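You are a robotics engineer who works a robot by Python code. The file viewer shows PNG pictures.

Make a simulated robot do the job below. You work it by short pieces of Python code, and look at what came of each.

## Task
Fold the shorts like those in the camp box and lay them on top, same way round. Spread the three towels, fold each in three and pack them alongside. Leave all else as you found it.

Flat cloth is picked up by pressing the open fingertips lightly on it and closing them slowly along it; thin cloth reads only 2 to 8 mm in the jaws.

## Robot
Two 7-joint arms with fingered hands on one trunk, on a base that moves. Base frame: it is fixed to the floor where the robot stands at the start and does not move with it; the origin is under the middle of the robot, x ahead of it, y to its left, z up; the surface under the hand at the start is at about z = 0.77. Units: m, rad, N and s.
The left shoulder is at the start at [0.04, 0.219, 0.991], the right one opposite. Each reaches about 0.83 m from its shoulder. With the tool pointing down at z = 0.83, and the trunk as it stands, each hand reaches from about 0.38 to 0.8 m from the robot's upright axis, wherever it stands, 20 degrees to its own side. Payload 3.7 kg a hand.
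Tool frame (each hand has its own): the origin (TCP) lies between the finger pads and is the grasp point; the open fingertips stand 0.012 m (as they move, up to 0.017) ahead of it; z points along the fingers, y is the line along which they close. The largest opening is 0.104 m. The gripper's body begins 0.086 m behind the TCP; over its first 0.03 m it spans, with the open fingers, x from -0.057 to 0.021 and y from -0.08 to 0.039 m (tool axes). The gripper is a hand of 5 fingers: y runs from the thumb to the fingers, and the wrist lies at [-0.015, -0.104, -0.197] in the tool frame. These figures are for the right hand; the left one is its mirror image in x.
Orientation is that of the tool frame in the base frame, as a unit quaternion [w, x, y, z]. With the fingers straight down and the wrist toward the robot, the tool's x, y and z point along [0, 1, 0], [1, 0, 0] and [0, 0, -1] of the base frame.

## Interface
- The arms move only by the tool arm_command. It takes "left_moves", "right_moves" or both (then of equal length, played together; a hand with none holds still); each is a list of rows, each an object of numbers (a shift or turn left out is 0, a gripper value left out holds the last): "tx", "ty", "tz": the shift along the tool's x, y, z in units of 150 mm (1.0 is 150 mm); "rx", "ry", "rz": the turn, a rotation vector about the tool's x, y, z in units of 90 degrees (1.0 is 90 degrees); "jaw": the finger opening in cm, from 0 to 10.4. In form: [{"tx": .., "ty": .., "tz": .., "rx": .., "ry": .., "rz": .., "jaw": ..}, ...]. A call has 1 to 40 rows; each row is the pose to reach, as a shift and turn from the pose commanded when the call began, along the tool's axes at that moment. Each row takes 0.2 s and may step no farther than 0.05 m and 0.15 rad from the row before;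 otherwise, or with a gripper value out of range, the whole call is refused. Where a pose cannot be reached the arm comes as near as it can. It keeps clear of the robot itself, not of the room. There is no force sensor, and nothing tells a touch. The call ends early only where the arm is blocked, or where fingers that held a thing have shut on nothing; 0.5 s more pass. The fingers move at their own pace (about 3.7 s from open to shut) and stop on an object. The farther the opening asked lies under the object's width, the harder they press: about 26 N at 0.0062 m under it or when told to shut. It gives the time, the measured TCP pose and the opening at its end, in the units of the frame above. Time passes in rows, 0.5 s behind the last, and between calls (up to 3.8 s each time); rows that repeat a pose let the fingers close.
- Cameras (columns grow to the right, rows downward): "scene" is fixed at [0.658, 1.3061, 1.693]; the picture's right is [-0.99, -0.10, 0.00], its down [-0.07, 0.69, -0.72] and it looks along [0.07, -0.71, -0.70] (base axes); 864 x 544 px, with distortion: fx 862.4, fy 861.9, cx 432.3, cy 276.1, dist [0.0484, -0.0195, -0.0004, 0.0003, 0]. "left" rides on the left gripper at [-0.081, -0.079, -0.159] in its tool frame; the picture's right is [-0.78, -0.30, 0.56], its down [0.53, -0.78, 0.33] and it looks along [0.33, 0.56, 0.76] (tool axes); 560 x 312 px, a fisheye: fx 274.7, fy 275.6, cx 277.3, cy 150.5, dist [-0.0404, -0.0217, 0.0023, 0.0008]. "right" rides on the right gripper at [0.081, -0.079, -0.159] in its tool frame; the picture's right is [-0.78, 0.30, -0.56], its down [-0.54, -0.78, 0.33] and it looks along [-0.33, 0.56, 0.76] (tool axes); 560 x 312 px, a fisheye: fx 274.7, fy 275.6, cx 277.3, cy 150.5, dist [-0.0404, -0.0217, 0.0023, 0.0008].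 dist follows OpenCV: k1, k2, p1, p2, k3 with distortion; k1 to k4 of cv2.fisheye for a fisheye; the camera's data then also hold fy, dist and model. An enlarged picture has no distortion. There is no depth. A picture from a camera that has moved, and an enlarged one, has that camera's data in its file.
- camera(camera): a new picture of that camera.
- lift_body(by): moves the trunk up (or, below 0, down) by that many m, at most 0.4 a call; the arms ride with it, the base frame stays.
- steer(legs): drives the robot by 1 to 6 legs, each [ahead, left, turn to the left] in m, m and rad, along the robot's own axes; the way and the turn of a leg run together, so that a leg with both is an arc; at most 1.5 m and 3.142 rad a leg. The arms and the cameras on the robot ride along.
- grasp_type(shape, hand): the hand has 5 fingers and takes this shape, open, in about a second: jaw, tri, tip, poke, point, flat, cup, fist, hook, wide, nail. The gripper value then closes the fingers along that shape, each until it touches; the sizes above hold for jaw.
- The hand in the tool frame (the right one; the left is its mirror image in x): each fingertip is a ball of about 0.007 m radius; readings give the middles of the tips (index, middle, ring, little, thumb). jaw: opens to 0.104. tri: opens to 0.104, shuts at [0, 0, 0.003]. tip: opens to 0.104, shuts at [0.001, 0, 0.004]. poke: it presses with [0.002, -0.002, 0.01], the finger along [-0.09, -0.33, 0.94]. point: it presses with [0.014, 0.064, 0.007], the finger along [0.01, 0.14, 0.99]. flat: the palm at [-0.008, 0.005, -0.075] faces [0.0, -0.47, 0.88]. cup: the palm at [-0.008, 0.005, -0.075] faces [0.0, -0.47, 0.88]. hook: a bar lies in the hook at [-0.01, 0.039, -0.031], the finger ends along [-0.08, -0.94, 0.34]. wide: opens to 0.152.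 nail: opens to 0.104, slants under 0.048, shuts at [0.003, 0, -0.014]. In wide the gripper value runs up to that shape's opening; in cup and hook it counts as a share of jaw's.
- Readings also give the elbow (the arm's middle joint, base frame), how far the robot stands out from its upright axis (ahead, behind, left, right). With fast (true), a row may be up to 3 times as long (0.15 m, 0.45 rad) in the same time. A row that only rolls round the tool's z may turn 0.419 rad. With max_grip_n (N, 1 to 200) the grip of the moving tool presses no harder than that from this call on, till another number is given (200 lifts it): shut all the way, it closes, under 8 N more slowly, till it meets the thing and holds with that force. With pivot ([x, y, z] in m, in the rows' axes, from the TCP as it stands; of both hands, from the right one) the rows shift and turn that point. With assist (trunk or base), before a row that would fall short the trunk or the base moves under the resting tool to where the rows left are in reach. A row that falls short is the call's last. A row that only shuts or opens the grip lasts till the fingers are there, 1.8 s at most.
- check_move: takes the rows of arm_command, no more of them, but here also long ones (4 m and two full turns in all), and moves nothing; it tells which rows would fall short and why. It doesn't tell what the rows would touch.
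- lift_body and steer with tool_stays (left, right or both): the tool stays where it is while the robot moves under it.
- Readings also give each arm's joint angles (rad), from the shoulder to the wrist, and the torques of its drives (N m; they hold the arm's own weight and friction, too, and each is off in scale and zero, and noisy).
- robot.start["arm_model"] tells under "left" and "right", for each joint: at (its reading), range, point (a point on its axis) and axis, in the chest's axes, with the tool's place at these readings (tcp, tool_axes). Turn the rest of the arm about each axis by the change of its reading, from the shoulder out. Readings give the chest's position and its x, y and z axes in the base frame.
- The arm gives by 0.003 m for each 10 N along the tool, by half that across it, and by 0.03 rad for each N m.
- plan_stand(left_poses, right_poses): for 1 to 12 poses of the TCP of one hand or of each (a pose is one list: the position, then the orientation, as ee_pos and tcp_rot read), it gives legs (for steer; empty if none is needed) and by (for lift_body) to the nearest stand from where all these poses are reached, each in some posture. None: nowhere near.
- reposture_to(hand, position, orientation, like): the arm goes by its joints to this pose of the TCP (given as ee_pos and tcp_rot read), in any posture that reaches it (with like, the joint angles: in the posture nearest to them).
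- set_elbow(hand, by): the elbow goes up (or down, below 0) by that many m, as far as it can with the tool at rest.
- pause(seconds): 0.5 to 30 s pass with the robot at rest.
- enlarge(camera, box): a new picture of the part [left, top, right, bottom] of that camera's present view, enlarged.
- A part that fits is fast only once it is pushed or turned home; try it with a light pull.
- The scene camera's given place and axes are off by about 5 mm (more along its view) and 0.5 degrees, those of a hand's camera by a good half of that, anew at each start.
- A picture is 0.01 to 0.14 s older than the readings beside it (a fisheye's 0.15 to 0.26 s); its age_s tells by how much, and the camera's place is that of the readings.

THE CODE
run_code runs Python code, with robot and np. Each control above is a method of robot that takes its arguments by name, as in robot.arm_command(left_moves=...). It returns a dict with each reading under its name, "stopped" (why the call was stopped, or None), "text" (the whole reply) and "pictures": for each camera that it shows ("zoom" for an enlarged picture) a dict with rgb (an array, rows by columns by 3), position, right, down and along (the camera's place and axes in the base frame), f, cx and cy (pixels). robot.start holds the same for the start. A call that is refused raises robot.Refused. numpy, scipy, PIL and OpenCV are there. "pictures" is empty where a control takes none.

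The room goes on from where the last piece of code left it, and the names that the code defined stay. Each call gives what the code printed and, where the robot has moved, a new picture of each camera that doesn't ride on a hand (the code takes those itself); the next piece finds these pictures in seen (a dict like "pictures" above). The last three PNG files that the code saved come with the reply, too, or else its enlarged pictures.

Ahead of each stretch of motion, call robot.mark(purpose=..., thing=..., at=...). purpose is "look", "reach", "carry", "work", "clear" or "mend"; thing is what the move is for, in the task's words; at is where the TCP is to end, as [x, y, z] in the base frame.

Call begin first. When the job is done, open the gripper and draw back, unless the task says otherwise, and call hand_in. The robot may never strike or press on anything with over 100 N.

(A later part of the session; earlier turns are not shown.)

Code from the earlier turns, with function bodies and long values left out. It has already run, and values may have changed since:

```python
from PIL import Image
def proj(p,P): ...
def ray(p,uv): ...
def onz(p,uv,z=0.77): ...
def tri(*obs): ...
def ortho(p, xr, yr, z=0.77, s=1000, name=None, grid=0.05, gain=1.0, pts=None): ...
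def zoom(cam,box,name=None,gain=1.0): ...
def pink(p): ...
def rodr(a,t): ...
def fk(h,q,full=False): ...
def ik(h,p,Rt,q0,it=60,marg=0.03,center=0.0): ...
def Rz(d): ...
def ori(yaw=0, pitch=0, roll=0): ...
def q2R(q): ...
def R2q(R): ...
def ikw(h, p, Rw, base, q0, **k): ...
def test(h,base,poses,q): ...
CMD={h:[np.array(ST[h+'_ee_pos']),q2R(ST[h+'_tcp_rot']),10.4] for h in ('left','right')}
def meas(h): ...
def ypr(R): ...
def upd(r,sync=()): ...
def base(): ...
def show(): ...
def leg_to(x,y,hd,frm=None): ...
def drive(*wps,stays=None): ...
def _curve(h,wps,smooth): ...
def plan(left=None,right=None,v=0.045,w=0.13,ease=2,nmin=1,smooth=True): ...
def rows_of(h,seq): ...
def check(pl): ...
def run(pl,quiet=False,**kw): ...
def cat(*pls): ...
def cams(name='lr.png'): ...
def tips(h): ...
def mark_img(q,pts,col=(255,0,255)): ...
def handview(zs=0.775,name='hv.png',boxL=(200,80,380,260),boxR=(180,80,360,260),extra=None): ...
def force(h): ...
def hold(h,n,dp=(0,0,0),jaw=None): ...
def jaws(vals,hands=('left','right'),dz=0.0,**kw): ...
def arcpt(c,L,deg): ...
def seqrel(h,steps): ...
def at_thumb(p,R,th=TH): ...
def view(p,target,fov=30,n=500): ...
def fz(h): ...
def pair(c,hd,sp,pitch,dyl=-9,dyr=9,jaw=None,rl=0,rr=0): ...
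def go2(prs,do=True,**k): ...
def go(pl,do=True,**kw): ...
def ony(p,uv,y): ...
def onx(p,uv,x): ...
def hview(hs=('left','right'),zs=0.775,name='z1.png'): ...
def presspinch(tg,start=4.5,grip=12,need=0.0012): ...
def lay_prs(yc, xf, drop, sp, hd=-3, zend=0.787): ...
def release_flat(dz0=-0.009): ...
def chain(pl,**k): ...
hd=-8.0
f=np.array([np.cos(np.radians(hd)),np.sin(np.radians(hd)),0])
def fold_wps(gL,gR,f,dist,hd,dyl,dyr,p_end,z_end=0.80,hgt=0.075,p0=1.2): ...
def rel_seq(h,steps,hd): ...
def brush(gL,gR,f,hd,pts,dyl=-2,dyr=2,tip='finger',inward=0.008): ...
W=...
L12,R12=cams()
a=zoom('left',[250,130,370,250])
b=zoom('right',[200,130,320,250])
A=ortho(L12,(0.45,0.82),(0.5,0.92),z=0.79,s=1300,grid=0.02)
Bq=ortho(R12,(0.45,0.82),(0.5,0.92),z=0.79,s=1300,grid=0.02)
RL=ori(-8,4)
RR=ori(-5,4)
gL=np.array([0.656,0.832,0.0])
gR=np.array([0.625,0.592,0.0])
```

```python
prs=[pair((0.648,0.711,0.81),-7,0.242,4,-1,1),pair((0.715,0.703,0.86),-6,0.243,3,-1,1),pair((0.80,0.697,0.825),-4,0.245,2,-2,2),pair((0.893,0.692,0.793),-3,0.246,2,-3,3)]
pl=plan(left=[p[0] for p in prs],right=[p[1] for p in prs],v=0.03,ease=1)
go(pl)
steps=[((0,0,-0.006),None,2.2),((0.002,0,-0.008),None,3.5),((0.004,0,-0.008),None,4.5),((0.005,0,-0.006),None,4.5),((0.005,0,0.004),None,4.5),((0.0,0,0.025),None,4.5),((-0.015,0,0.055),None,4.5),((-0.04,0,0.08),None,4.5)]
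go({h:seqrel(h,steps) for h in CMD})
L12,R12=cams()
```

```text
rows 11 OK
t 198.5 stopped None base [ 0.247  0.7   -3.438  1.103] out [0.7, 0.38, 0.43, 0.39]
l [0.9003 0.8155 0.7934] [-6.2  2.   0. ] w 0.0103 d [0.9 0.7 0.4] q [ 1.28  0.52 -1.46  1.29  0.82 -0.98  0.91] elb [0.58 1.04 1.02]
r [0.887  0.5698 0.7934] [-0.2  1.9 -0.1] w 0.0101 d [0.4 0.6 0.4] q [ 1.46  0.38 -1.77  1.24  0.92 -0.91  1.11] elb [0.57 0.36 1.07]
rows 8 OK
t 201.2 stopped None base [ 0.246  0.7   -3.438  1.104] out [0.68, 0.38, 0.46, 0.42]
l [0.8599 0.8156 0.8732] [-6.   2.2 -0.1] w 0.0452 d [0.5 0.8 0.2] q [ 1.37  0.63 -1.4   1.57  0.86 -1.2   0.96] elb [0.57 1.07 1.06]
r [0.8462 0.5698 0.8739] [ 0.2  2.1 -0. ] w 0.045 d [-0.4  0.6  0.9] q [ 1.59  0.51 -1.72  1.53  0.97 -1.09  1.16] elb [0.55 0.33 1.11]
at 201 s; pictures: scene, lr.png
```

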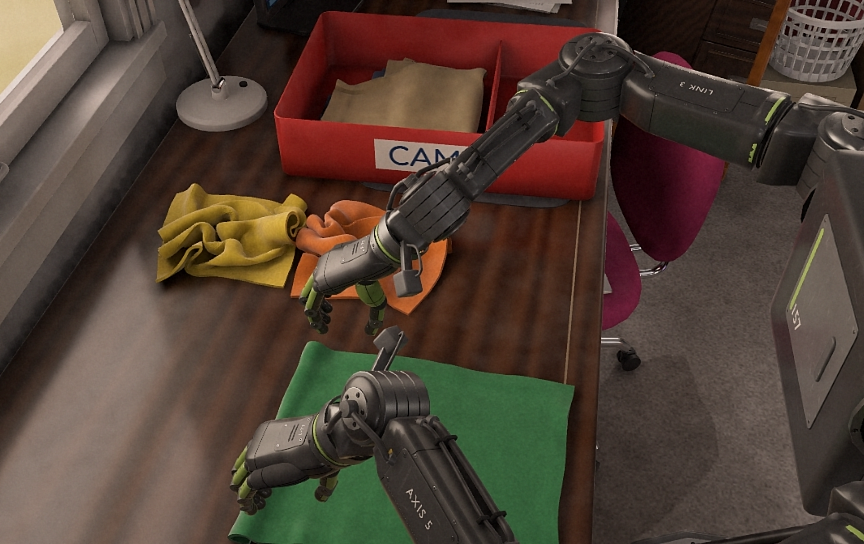

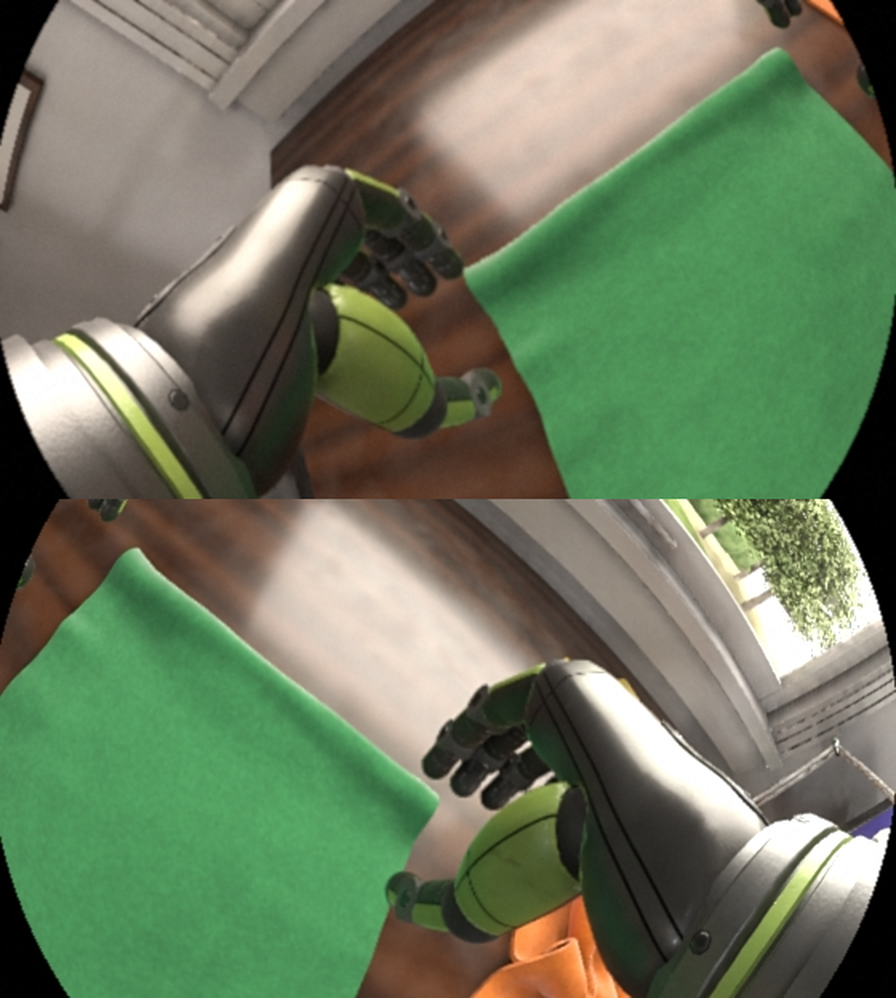

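```python
S_=seen['scene']; NR=onz(S_,(574,385),0.773); print('NR',NR,onz(S_,(556,540),0.773),'FR',onz(S_,(309,342),0.78),'FL',onz(S_,(229,536),0.78))
wl=zoom('left',[300,120,560,312]); wr=zoom('right',[0,150,400,312])
A=ortho(wl,(0.5,1.0),(0.48,0.92),z=0.773,s=1200); Bq=ortho(wr,(0.5,1.0),(0.48,0.92),z=0.773,s=1200)
Image.fromarray(np.hstack([np.array(A),np.array(Bq)])).save('o1.png')
z_=zoom('scene',[200,470,320,544],'z2.png',1.5)
```

```text
NR [0.5426 0.5586 0.773 ] [0.5671 0.7895 0.773 ] FR [0.9123 0.5254 0.78  ] FL [0.9429 0.8266 0.78  ]
at 201 s; pictures: o1.png, z2.png
```

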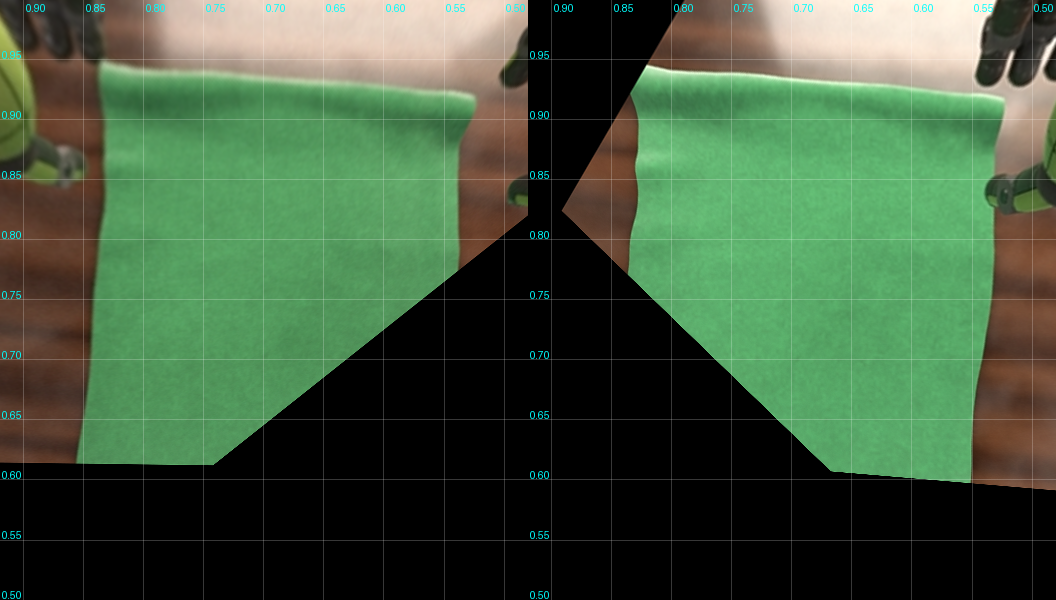

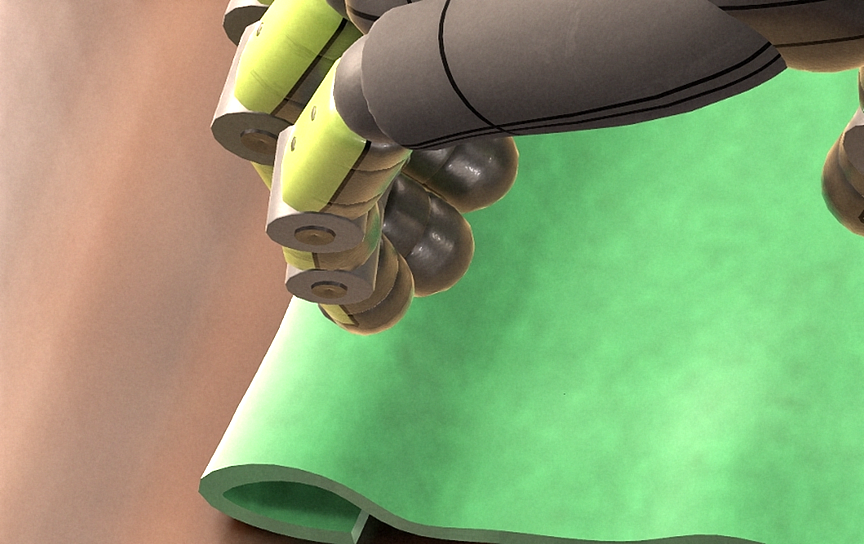

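```python
def fl(hd): f=np.array([np.cos(np.radians(hd)),np.sin(np.radians(hd)),0]); return f,np.array([-f[1],f[0],0])
hd=-5.5; f,l=fl(hd)
gR=np.array([0.822,0.559,0]);gL=np.array([0.846,0.807,0])
RL=ori(hd-2,1.2);RR=ori(hd+2,1.2)
robot.mark(purpose='reach',thing='green towel',at=[0.822,0.559,0.783])
go(plan(left=[(gL+[0,0,0.80],RL,5.0)],right=[(gR+[0,0,0.80],RR,5.0)],v=0.03,ease=1))
presspinch({'left':(gL+[0,0,0.7795],RL),'right':(gR+[0,0,0.779],RR)},start=5.0,grip=11)
HV=hview()
```

```text
rows 4 OK
t 203.0 stopped None base [ 0.246  0.7   -3.438  1.103] out [0.66, 0.38, 0.45, 0.43]
l [0.8469 0.8078 0.8005] [-7.2  1.3  0.2] w 0.049 d [0.9 0.8 0.5] q [ 1.26  0.61 -1.47  1.56  0.76 -1.09  1.03] elb [0.56 1.07 1.02]
r [0.8225 0.5596 0.8009] [-3.5  1.2 -0. ] w 0.0491 d [0.5 0.6 0.9] q [ 1.48  0.53 -1.78  1.58  0.81 -1.07  1.34] elb [0.55 0.32 1.07]
give {'left': np.float64(4.0), 'right': np.float64(3.9)} {'left': np.float64(0.7835), 'right': np.float64(0.7829)}
t 206.2 stopped None base [ 0.246  0.7   -3.438  1.104] out [0.65, 0.38, 0.45, 0.43]
l [0.8477 0.8072 0.782 ] [-7.3  1.6  0.1] w 0.0189 d [1.7 0.2 3. ] q [ 1.23  0.6  -1.47  1.53  0.72 -1.06  1.03] elb [0.56 1.07 1.01]
r [0.8229 0.5595 0.7812] [-3.5  1.5 -0.1] w 0.0182 d [0.9 0.5 2.7] q [ 1.44  0.52 -1.8   1.56  0.77 -1.04  1.36] elb [0.55 0.32 1.06]
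left [[-0.0055, 0.014, 0.0032], [0.0103, 0.0153, 0.0031], [0.0267, 0.0119, -0.0004], [0.0428, 0.015, -0.0119], [-0.0009, -0.0058, -0.0001]]
right [[0.0057, 0.0128, 0.0025], [-0.0111, 0.0149, 0.0019], [-0.0266, 0.0133, -0.0014], [-0.0432, 0.0152, -0.0117], [0.0005, -0.0063, 0.0003]]
at 206 s; pictures: scene, z1.png
```

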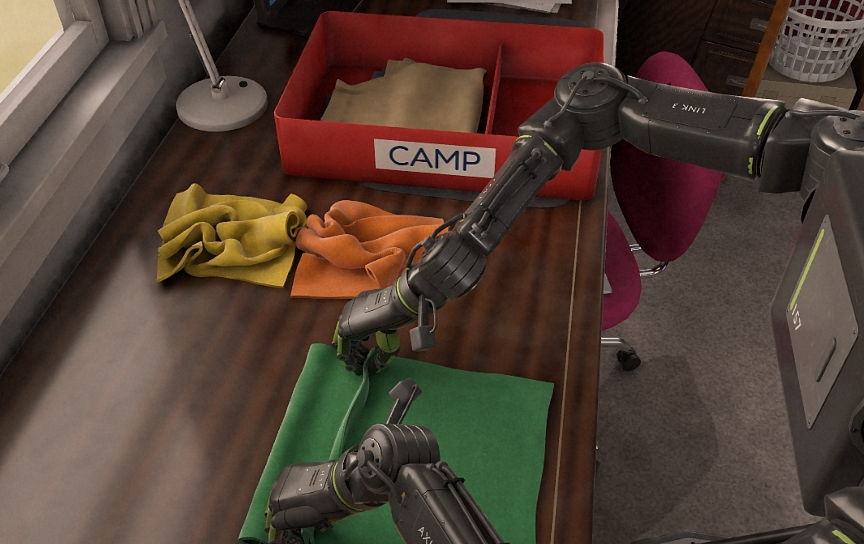

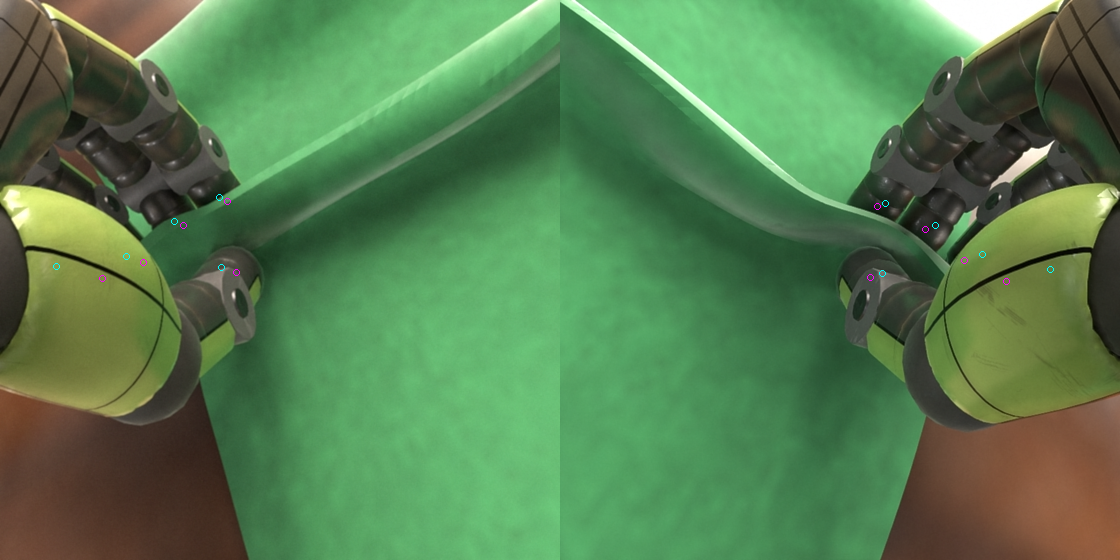

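```python
robot.mark(purpose='work',thing='green towel',at=[0.83,0.56,0.80])
c0=(gL+gR)/2; sp=0.25
def PP(u,z,pt,j=None,t=2): return pair(c0+u*f+[0,0,z],hd,sp,pt,-t,t,j)
go2([PP(-0.005,0.81,1),PP(-0.03,0.93,3),PP(0.0,1.055,6)],v=[0.02,0.04,0.035],ease=1)
a9=zoom('left',[300,120,560,312]); b9=zoom('right',[0,150,400,312])
T=c0+[0,0,0.9]; va=view(a9,T,90,560); vb=view(b9,T,90,560)
Image.fromarray(np.clip(np.hstack([va['rgb'],vb['rgb']])*1.3,0,255).astype(np.uint8)).save('z2.png')
z_=zoom('scene',[180,230,560,544],'z1.png',1.5)
```

```text
rows 10 OK
t 208.9 stopped None base [ 0.246  0.7   -3.438  1.101] out [0.65, 0.38, 0.46, 0.43]
l [0.8463 0.808  1.0555] [-7.5  6.   0.1] w 0.0086 d [0.3 0.6 0.5] q [ 1.7   0.61 -1.29  1.59  1.1  -1.44  0.86] elb [0.57 1.07 1.14]
r [0.8225 0.5595 1.0554] [-3.6  5.8  0.1] w 0.0065 d [0.5 0.9 0.4] q [ 1.9   0.55 -1.58  1.61  1.2  -1.36  1.11] elb [0.53 0.32 1.19]
at 211 s; pictures: scene, z2.png, z1.png
```

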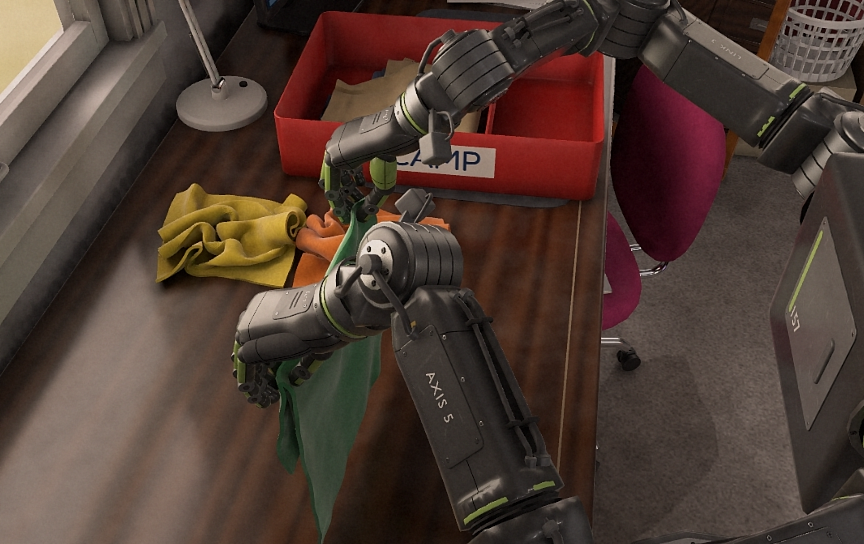

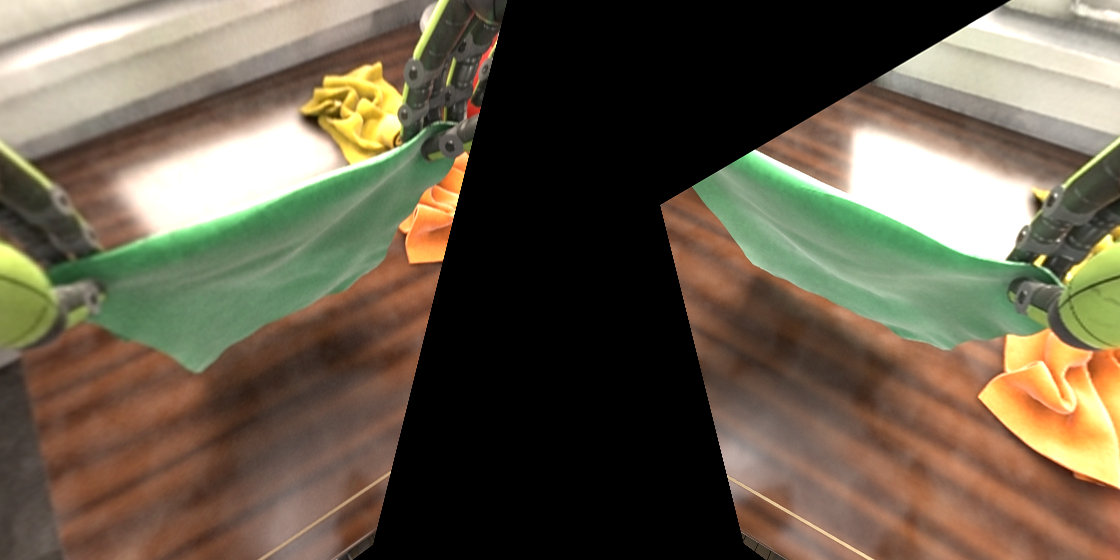

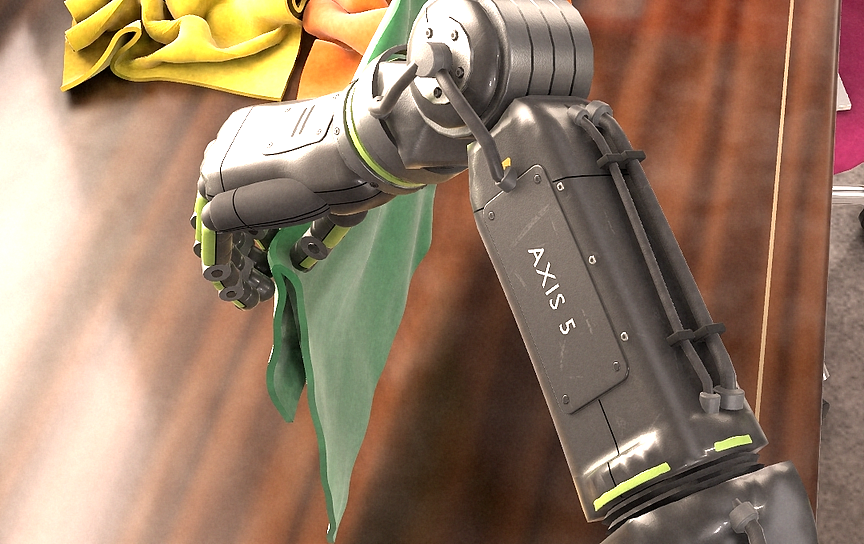

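```python
print('short',ony(z_,(290,421),0.833),'long',ony(z_,(333,542),0.833),tri((seen['scene'],(322,541)),(va,(196,373)),(vb,(748-560,260))))
print('long R',tri((va,(385,258)),(vb,(950-560,349))))
```

```text
short [0.8541 0.833  0.9338] long [0.8421 0.833  0.7938] (array([0.8265, 0.8348, 0.8093]), [0.0041, 0.0201, 0.0171])
long R (array([0.8056, 0.5317, 0.8523]), [0.0064, 0.0064])
at 211 s; pictures: none, as the robot has not moved
```

```python
go2([PP(-0.02,1.033,5),PP(-0.05,1.01,4),PP(-0.11,0.957,2),PP(-0.160,0.907,0)],v=0.028,ease=1)
z_=zoom('scene',[280,330,620,544],'z1.png',1.5)
L12,R12=cams()
```

```text
rows 9 OK
t 216.2 stopped None base [ 0.245  0.7   -3.438  1.102] out [0.49, 0.38, 0.52, 0.47]
l [0.6872 0.8231 0.9073] [-7.5  0.1 -0.2] w 0.0085 d [0.5 0.3 0.3] q [ 1.43  0.88 -1.4   2.27  0.92 -1.49  1.29] elb [0.52 1.14 1.08]
r [0.6637 0.5744 0.9078] [-3.6  0.1 -0.1] w 0.0059 d [0.9 0.5 0.8] q [ 1.72  0.7  -1.72  2.26  0.97 -1.48  1.63] elb [0.52 0.28 1.14]
at 217 s; pictures: scene, z1.png, lr.png
```

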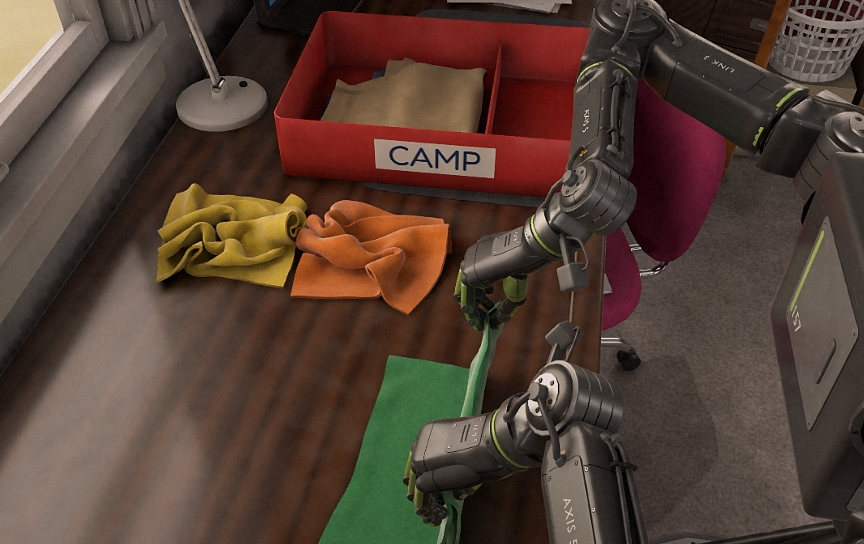

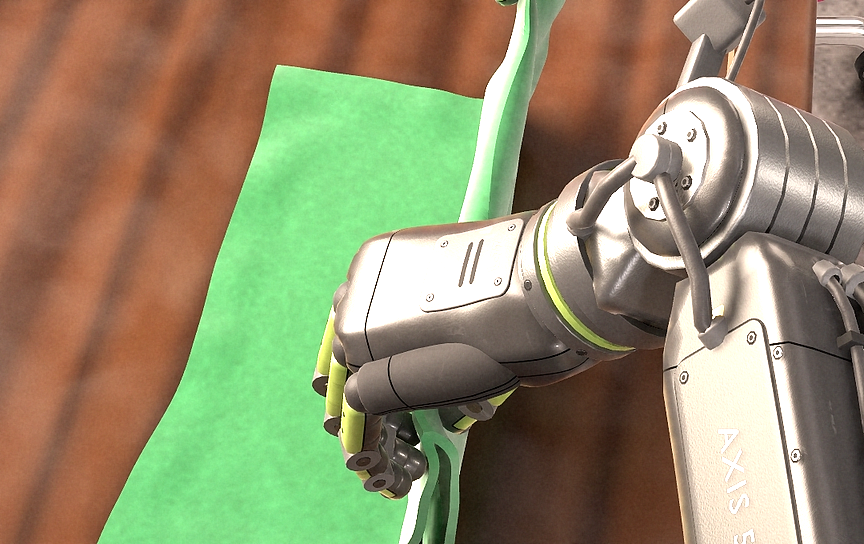

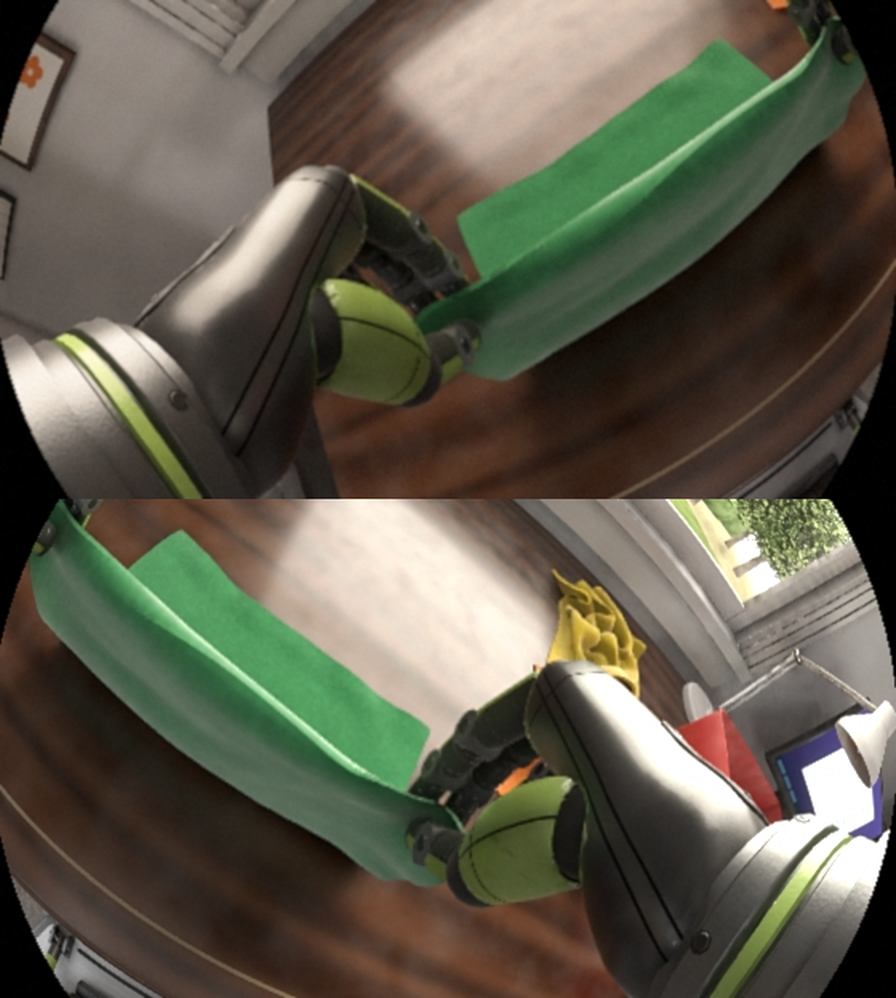

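```python
S_=seen['scene']; e1=onz(S_,(389,356),0.773); e2=onz(S_,(320,542),0.773); print((e1-c0)@f,(e2-c0)@f)
ue=float(((e1-c0)@f+(e2-c0)@f)/2)
go2([PP(-0.147,0.897,-1),PP(-0.095,0.858,-5),PP(ue-0.017,0.802,-12)],v=0.025,ease=1)
z_=zoom('scene',[280,330,620,544],'z1.png',1.5)
L12,R12=cams()
```

```text
-0.021388351222114337 -0.008627076519994581
rows 8 OK
t 218.6 stopped None base [ 0.247  0.7   -3.438  1.103] out [0.63, 0.38, 0.45, 0.43]
l [0.8154 0.8108 0.8018] [ -7.8 -12.1   0.2] w 0.0083 d [ 1.3  0.3 -0.2] q [ 1.33  0.59 -1.48  1.5   1.03 -1.23  0.89] elb [0.57 1.06 1.04]
r [0.7913 0.5622 0.8026] [ -3.2 -12.3  -0.1] w 0.0049 d [1.1 0.6 0.6] q [ 1.52  0.51 -1.76  1.53  1.12 -1.15  1.16] elb [0.55 0.33 1.08]
at 219 s; pictures: scene, z1.png, lr.png
```

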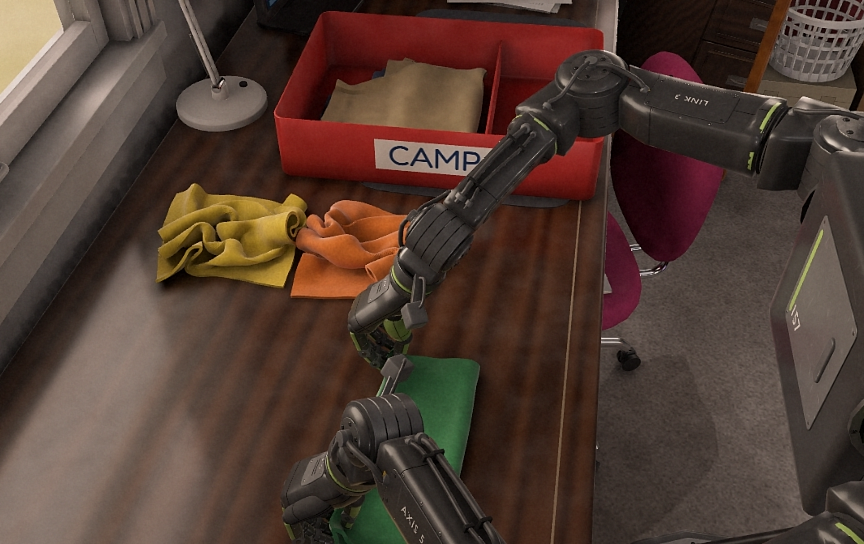

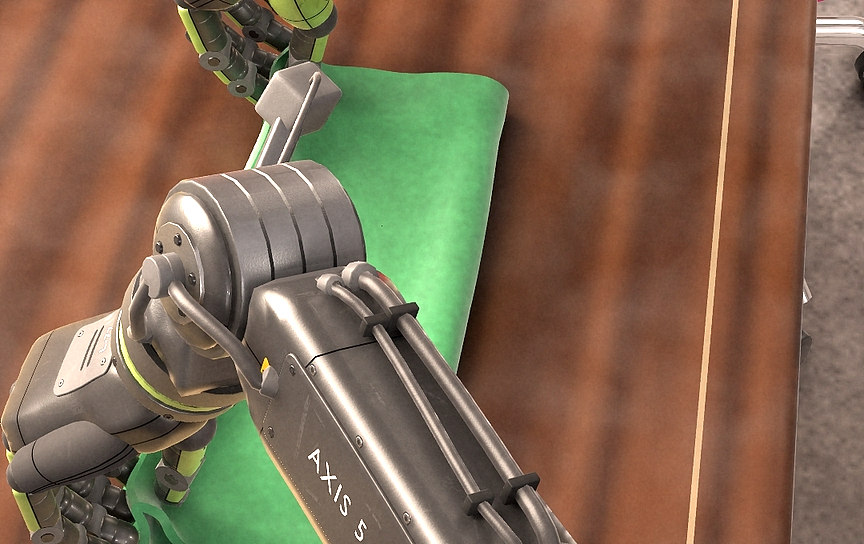

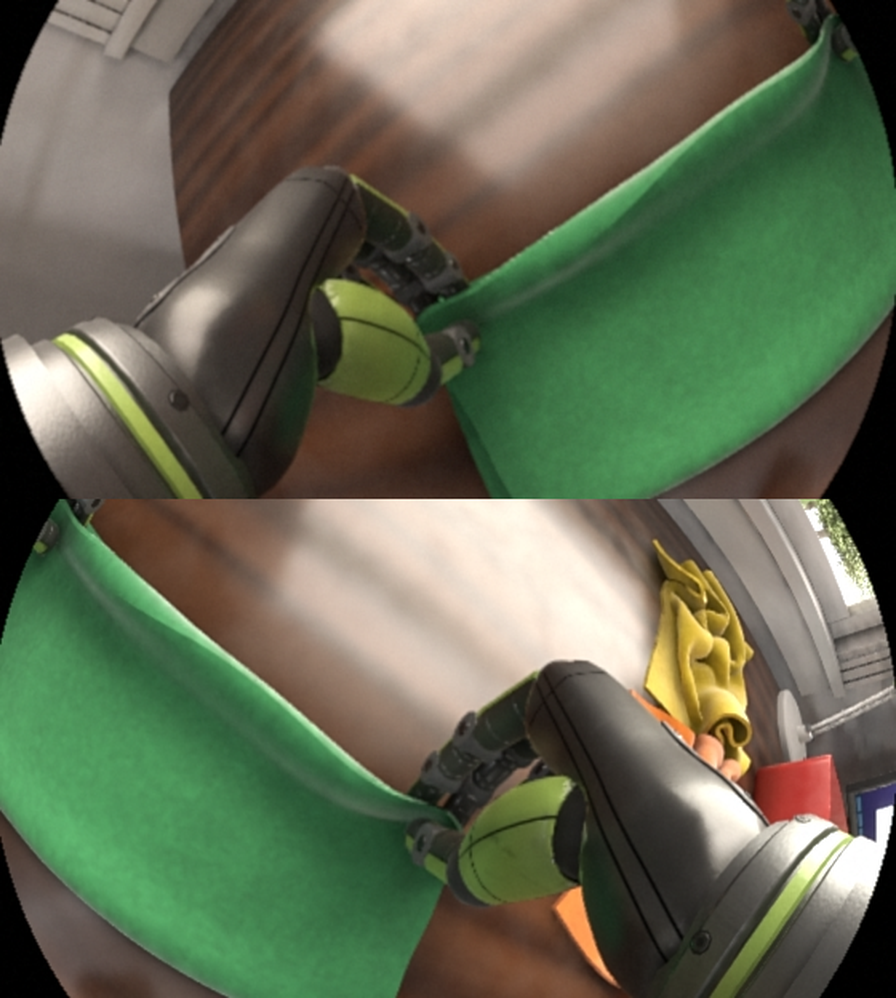

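```python
robot.mark(purpose='clear',thing='green towel',at=[0.68,0.57,0.88])
def release_fold():
    steps=[(0.0,0.0,-12,2.5),(0.001,0.001,-11,4.0),(0.002,0.004,-9,5.0),(0.003,0.014,-6,5.5),(0.002,0.035,-3,5.5)]
    return {h:rel_seq(h,steps,hd) for h in CMD}
pr=PP(-0.13,0.89,8,5.5)
go(chain(release_fold(),left=[pr[0]],right=[pr[1]],ease=1))
L12,R12=cams()
```

```text
rows 9 OK
t 221.9 stopped None base [ 0.245  0.7   -3.438  1.103] out [0.53, 0.38, 0.52, 0.47]
l [0.7179 0.8203 0.89  ] [-7.5  8.   0. ] w 0.0535 d [1.3 0.4 0. ] q [ 1.36  0.88 -1.45  2.24  0.68 -1.4   1.32] elb [0.52 1.14 1.06]
r [0.6924 0.5713 0.8903] [-3.4  7.8  0.2] w 0.0542 d [-0.2  0.3  0.3] q [ 1.65  0.7  -1.77  2.24  0.73 -1.44  1.67] elb [0.52 0.28 1.12]
at 222 s; pictures: scene, lr.png
```

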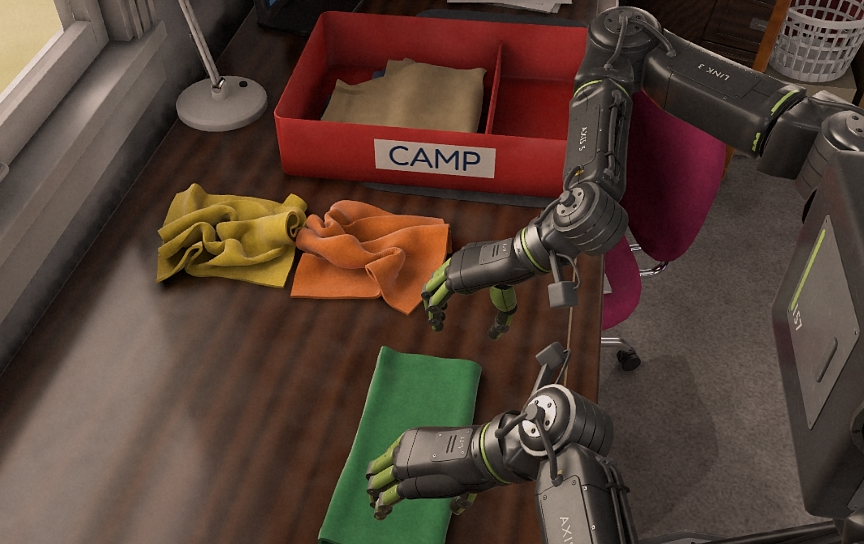

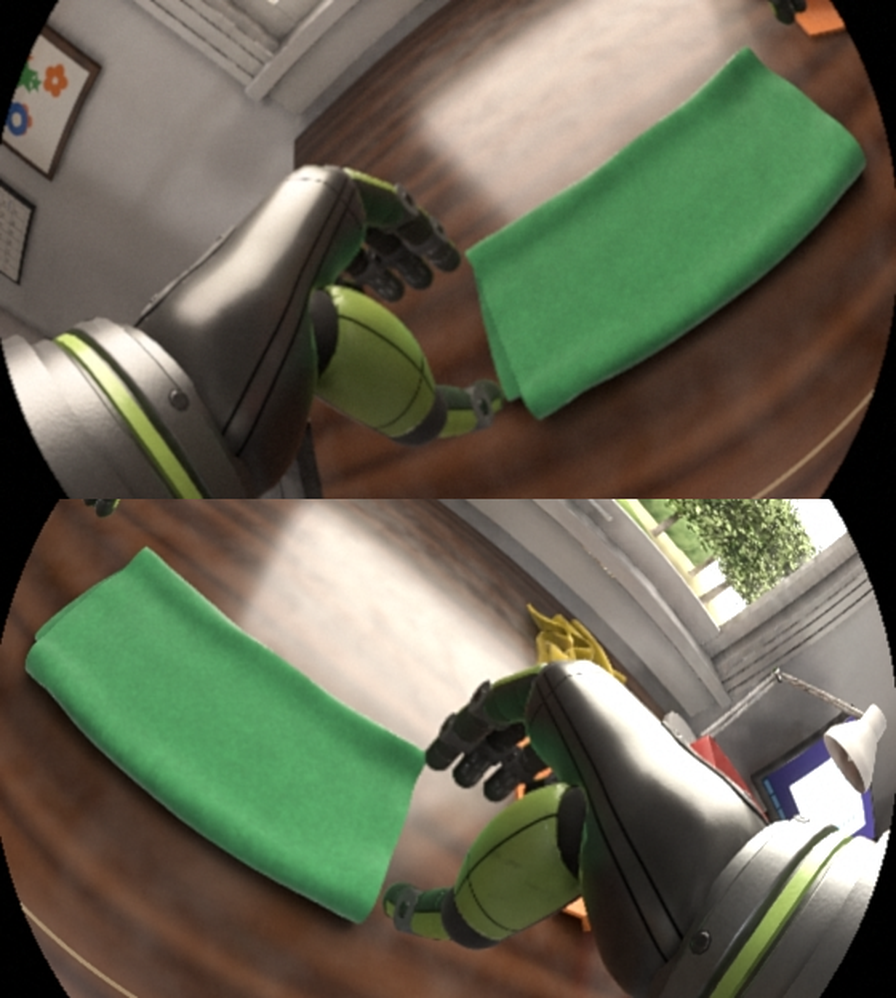

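```python
A=ortho(L12,(0.62,0.9),(0.5,0.9),z=0.782,s=1400,grid=0.02); Bq=ortho(R12,(0.62,0.9),(0.5,0.9),z=0.782,s=1400,grid=0.02)
Image.fromarray(np.hstack([np.array(A),np.array(Bq)])).save('o1.png')
a=zoom('left',[270,150,390,270]); b=zoom('right',[0,20,120,140]); Image.fromarray(np.hstack([a['rgb'],b['rgb']])).save('z1.png')
```

```text
at 222 s; pictures: o1.png, z1.png
```

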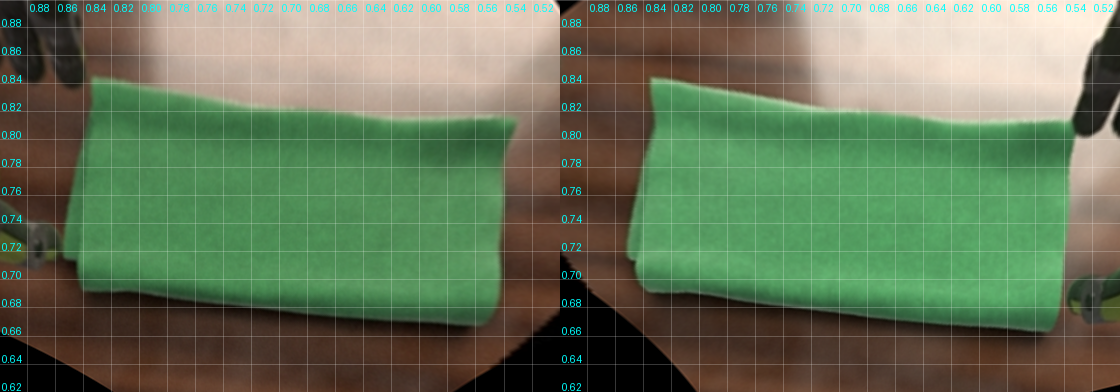

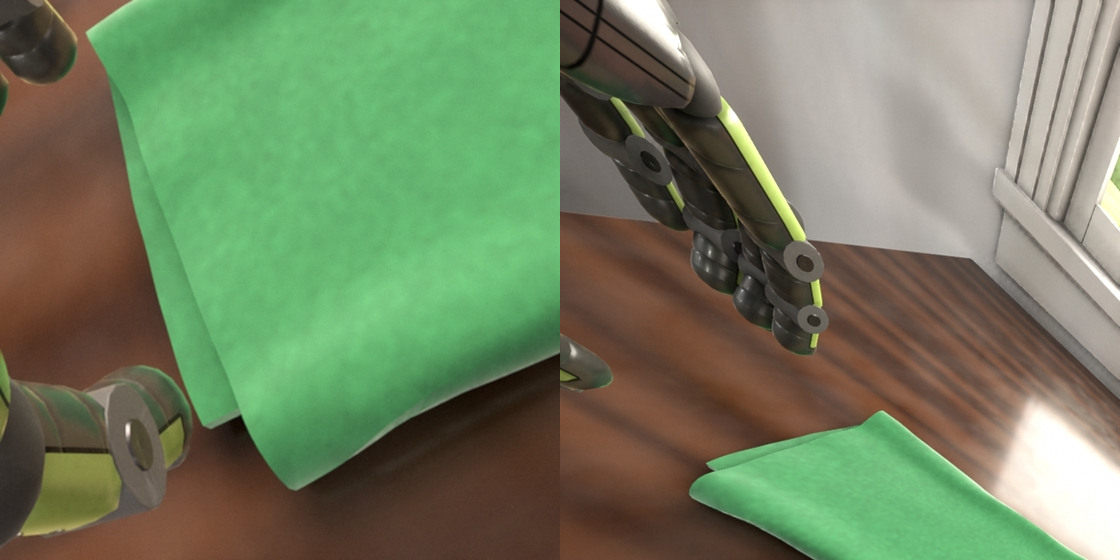

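```python
def grasp_strip(cf,hd_,sp=0.21):
    f,l=fl(hd_); c=np.array([cf[0],cf[1],0])+0.024*f
    robot.mark(purpose='reach',thing=THING,at=(c-l*sp/2+[0,0,0.785]).tolist())
    pr=pair(c+[0,0,0.812],hd_,sp,10,-5,5,5.4); go2([pr],v=0.03,ease=1)
    pr=pair(c+[0,0,0.781],hd_,sp,10,-5,5,5.4)
    presspinch({'left':pr[0][:2],'right':pr[1][:2]},start=5.4,grip=13)
    return c
THING='green towel'
cs=grasp_strip((0.678,0.7015),-5.5)
HV=hview()
z_=zoom('scene',[300,330,640,544],'z2.png',1.5)
```

```text
rows 4 OK
t 223.1 stopped None base [ 0.245  0.7   -3.438  1.102] out [0.53, 0.38, 0.5, 0.45]
l [0.7121 0.8044 0.8118] [-10.7   9.8   0.2] w 0.0542 d [ 0.1  0.7 -0.2] q [ 1.18  0.84 -1.56  2.2   0.39 -1.28  1.39] elb [0.52 1.13 1.02]
r [0.6926 0.5953 0.8124] [-0.3 10.  -0.2] w 0.0542 d [0.8 0.6 0.4] q [ 1.48  0.6  -1.9   2.17  0.45 -1.39  1.77] elb [0.53 0.3  1.07]
give {'left': np.float64(6.2), 'right': np.float64(5.3)} {'left': np.float64(0.7872), 'right': np.float64(0.7863)}
t 227.4 stopped None base [ 0.244  0.7   -3.323  1.102] out [0.52, 0.38, 0.5, 0.45]
l [0.7147 0.8041 0.7856] [-10.7  10.6   0.2] w 0.0212 d [2.7 0.4 5.1] q [ 1.12  0.83 -1.58  2.15  0.3  -1.23  1.41] elb [0.51 1.13 1.  ]
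r [0.6934 0.5966 0.7848] [-0.2 10.6 -0.1] w 0.0178 d [1.6 1.9 4.3] q [ 1.41  0.59 -1.92  2.13  0.36 -1.37  1.78] elb [0.53 0.3  1.05]
left [[-0.006, 0.0155, 0.0031], [0.0105, 0.0182, 0.0033], [0.0275, 0.0141, 0.0014], [0.0432, 0.016, -0.0112], [-0.0012, -0.0076, -0.0001]]
right [[0.0059, 0.0151, 0.0032], [-0.0113, 0.0168, 0.0028], [-0.0284, 0.015, 0.0011], [-0.0431, 0.0152, -0.0117], [0.0012, -0.0063, -0.0003]]
at 227 s; pictures: scene, z1.png, z2.png
```

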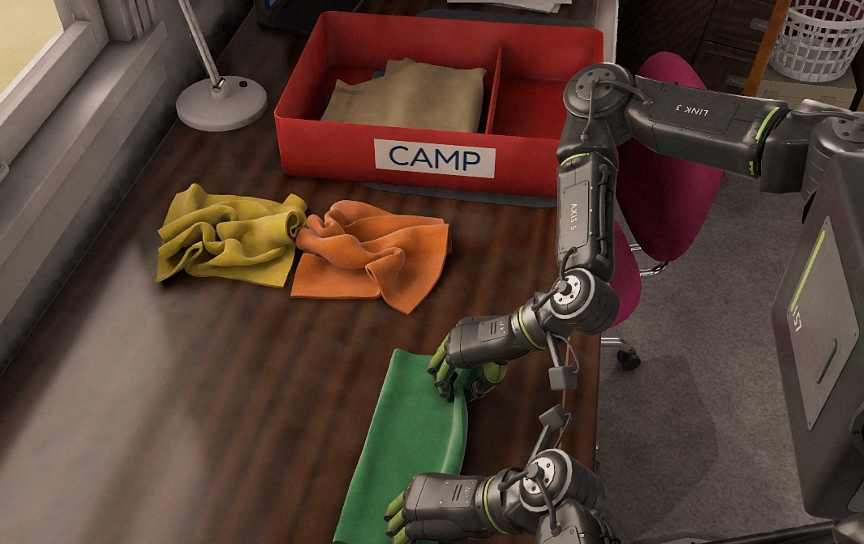

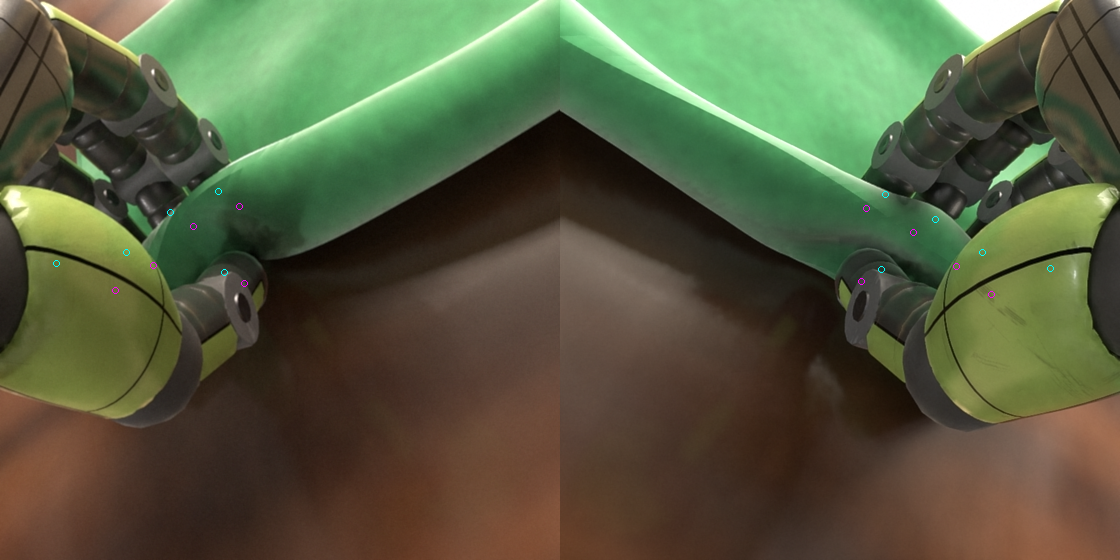

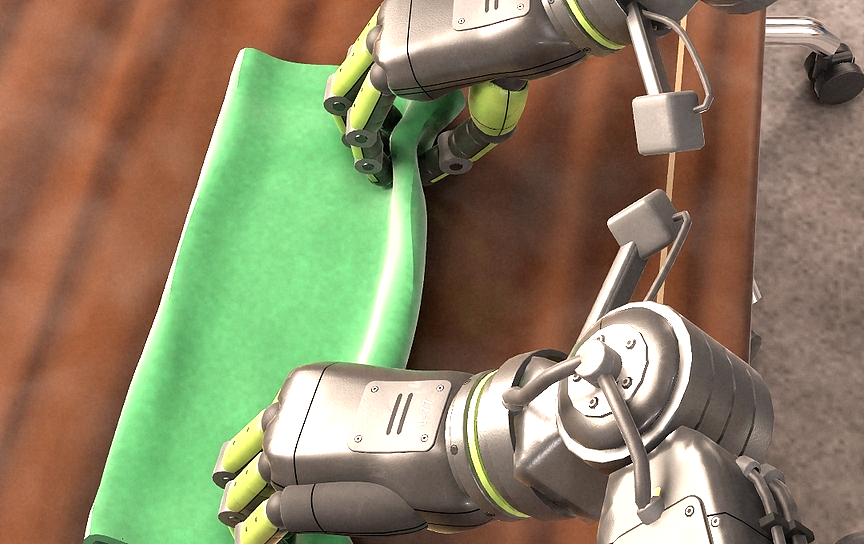

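```python
robot.mark(purpose='carry',thing=THING,at=[0.55,-0.125,0.80])
go2([pair(cs+[0.003,0,0.81],-5.5,0.21,10,-5,5),pair(cs+[0.04,-0.02,0.93],-1,0.21,10,-6,6),pair((0.80,0.55,1.04),12,0.21,10,-8,4)],v=[0.02,0.04,0.045])
L12,R12=cams()
z_=zoom('scene',[250,150,550,450],'z2.png',1.5)
```

```text
rows 11 OK
t 230.7 stopped None base [ 0.246  0.698 -3.438  1.103] out [0.64, 0.38, 0.32, 0.53]
l [0.7787 0.6529 1.0397] [ 4.2 10.2 -0.1] w 0.0137 d [ 0.5  0.2 -0.3] q [ 1.68  0.2  -1.33  1.66  0.85 -1.77  1.42] elb [0.61 0.94 1.14]
r [0.8222 0.447  1.0402] [15.8  9.9  0. ] w 0.0113 d [ 0.4 -0.3  0.2] q [ 1.9   0.92 -1.66  1.65  1.42 -0.98  0.5 ] elb [0.46 0.23 1.17]
at 233 s; pictures: scene, lr.png, z2.png
```

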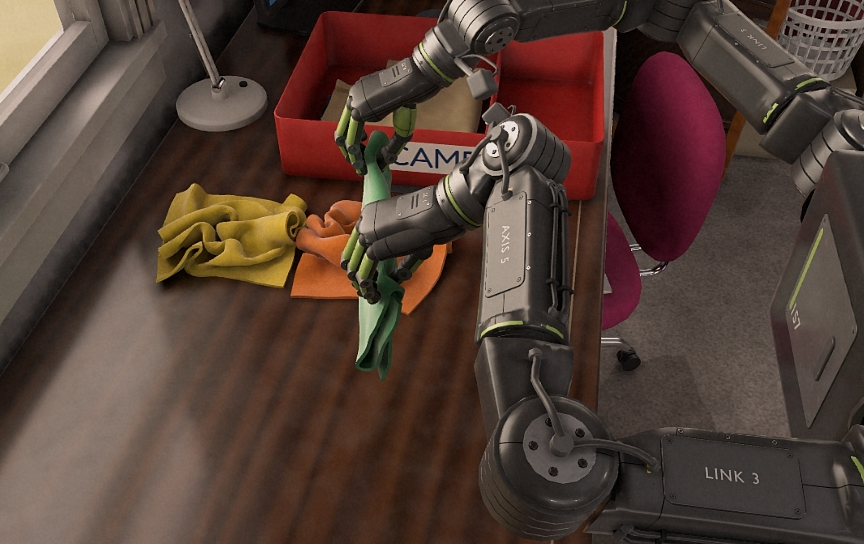

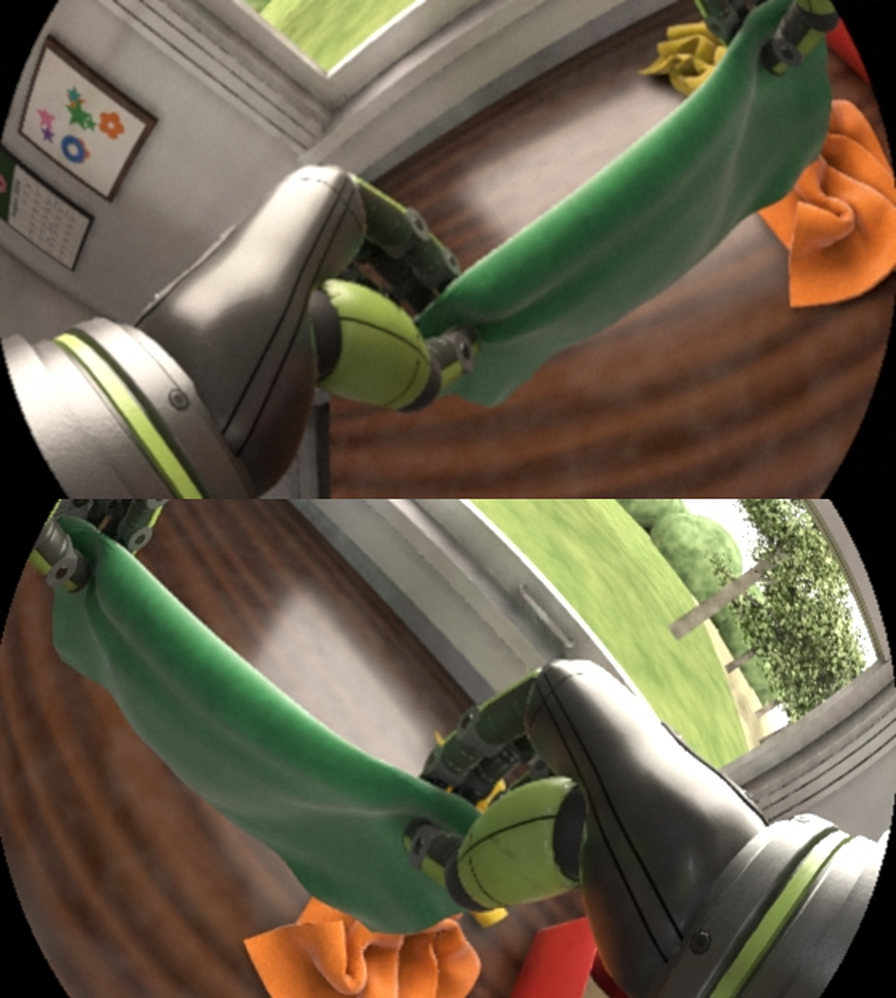

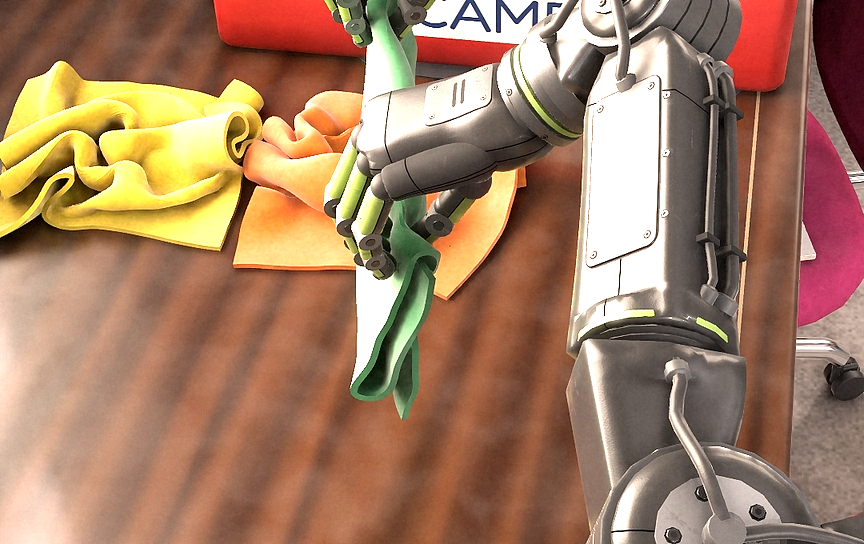

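```python
drive((0.14,0.335,-20)); show()
L13,R13=cams()
wl=zoom('left',[300,120,560,312]); wr=zoom('right',[0,150,400,312])
A=ortho(wl,(0.44,0.74),(-0.25,0.22),z=0.89,s=1200,grid=0.02); Bq=ortho(wr,(0.44,0.74),(-0.25,0.22),z=0.89,s=1200,grid=0.02)
Image.fromarray(np.hstack([np.array(A),np.array(Bq)])).save('o1.png')
```

```text
t 236.7 stopped None base [  0.145   0.331 -19.538   1.103] out [0.64, 0.38, 0.32, 0.53]
l [0.6428 0.136  1.0399] [-12.4  10.    0.3] w 0.0135 d [0. 0. 0.] q [ 1.68  0.19 -1.33  1.65  0.86 -1.77  1.41] elb [0.56 0.46 1.14]
r [ 0.6256 -0.0735  1.0398] [-0.7 10.  -0. ] w 0.0113 d [0. 0. 0.] q [ 1.9   0.92 -1.66  1.65  1.42 -0.98  0.5 ] elb [ 0.21 -0.18  1.17]
at 239 s; pictures: scene, lr.png, o1.png
```

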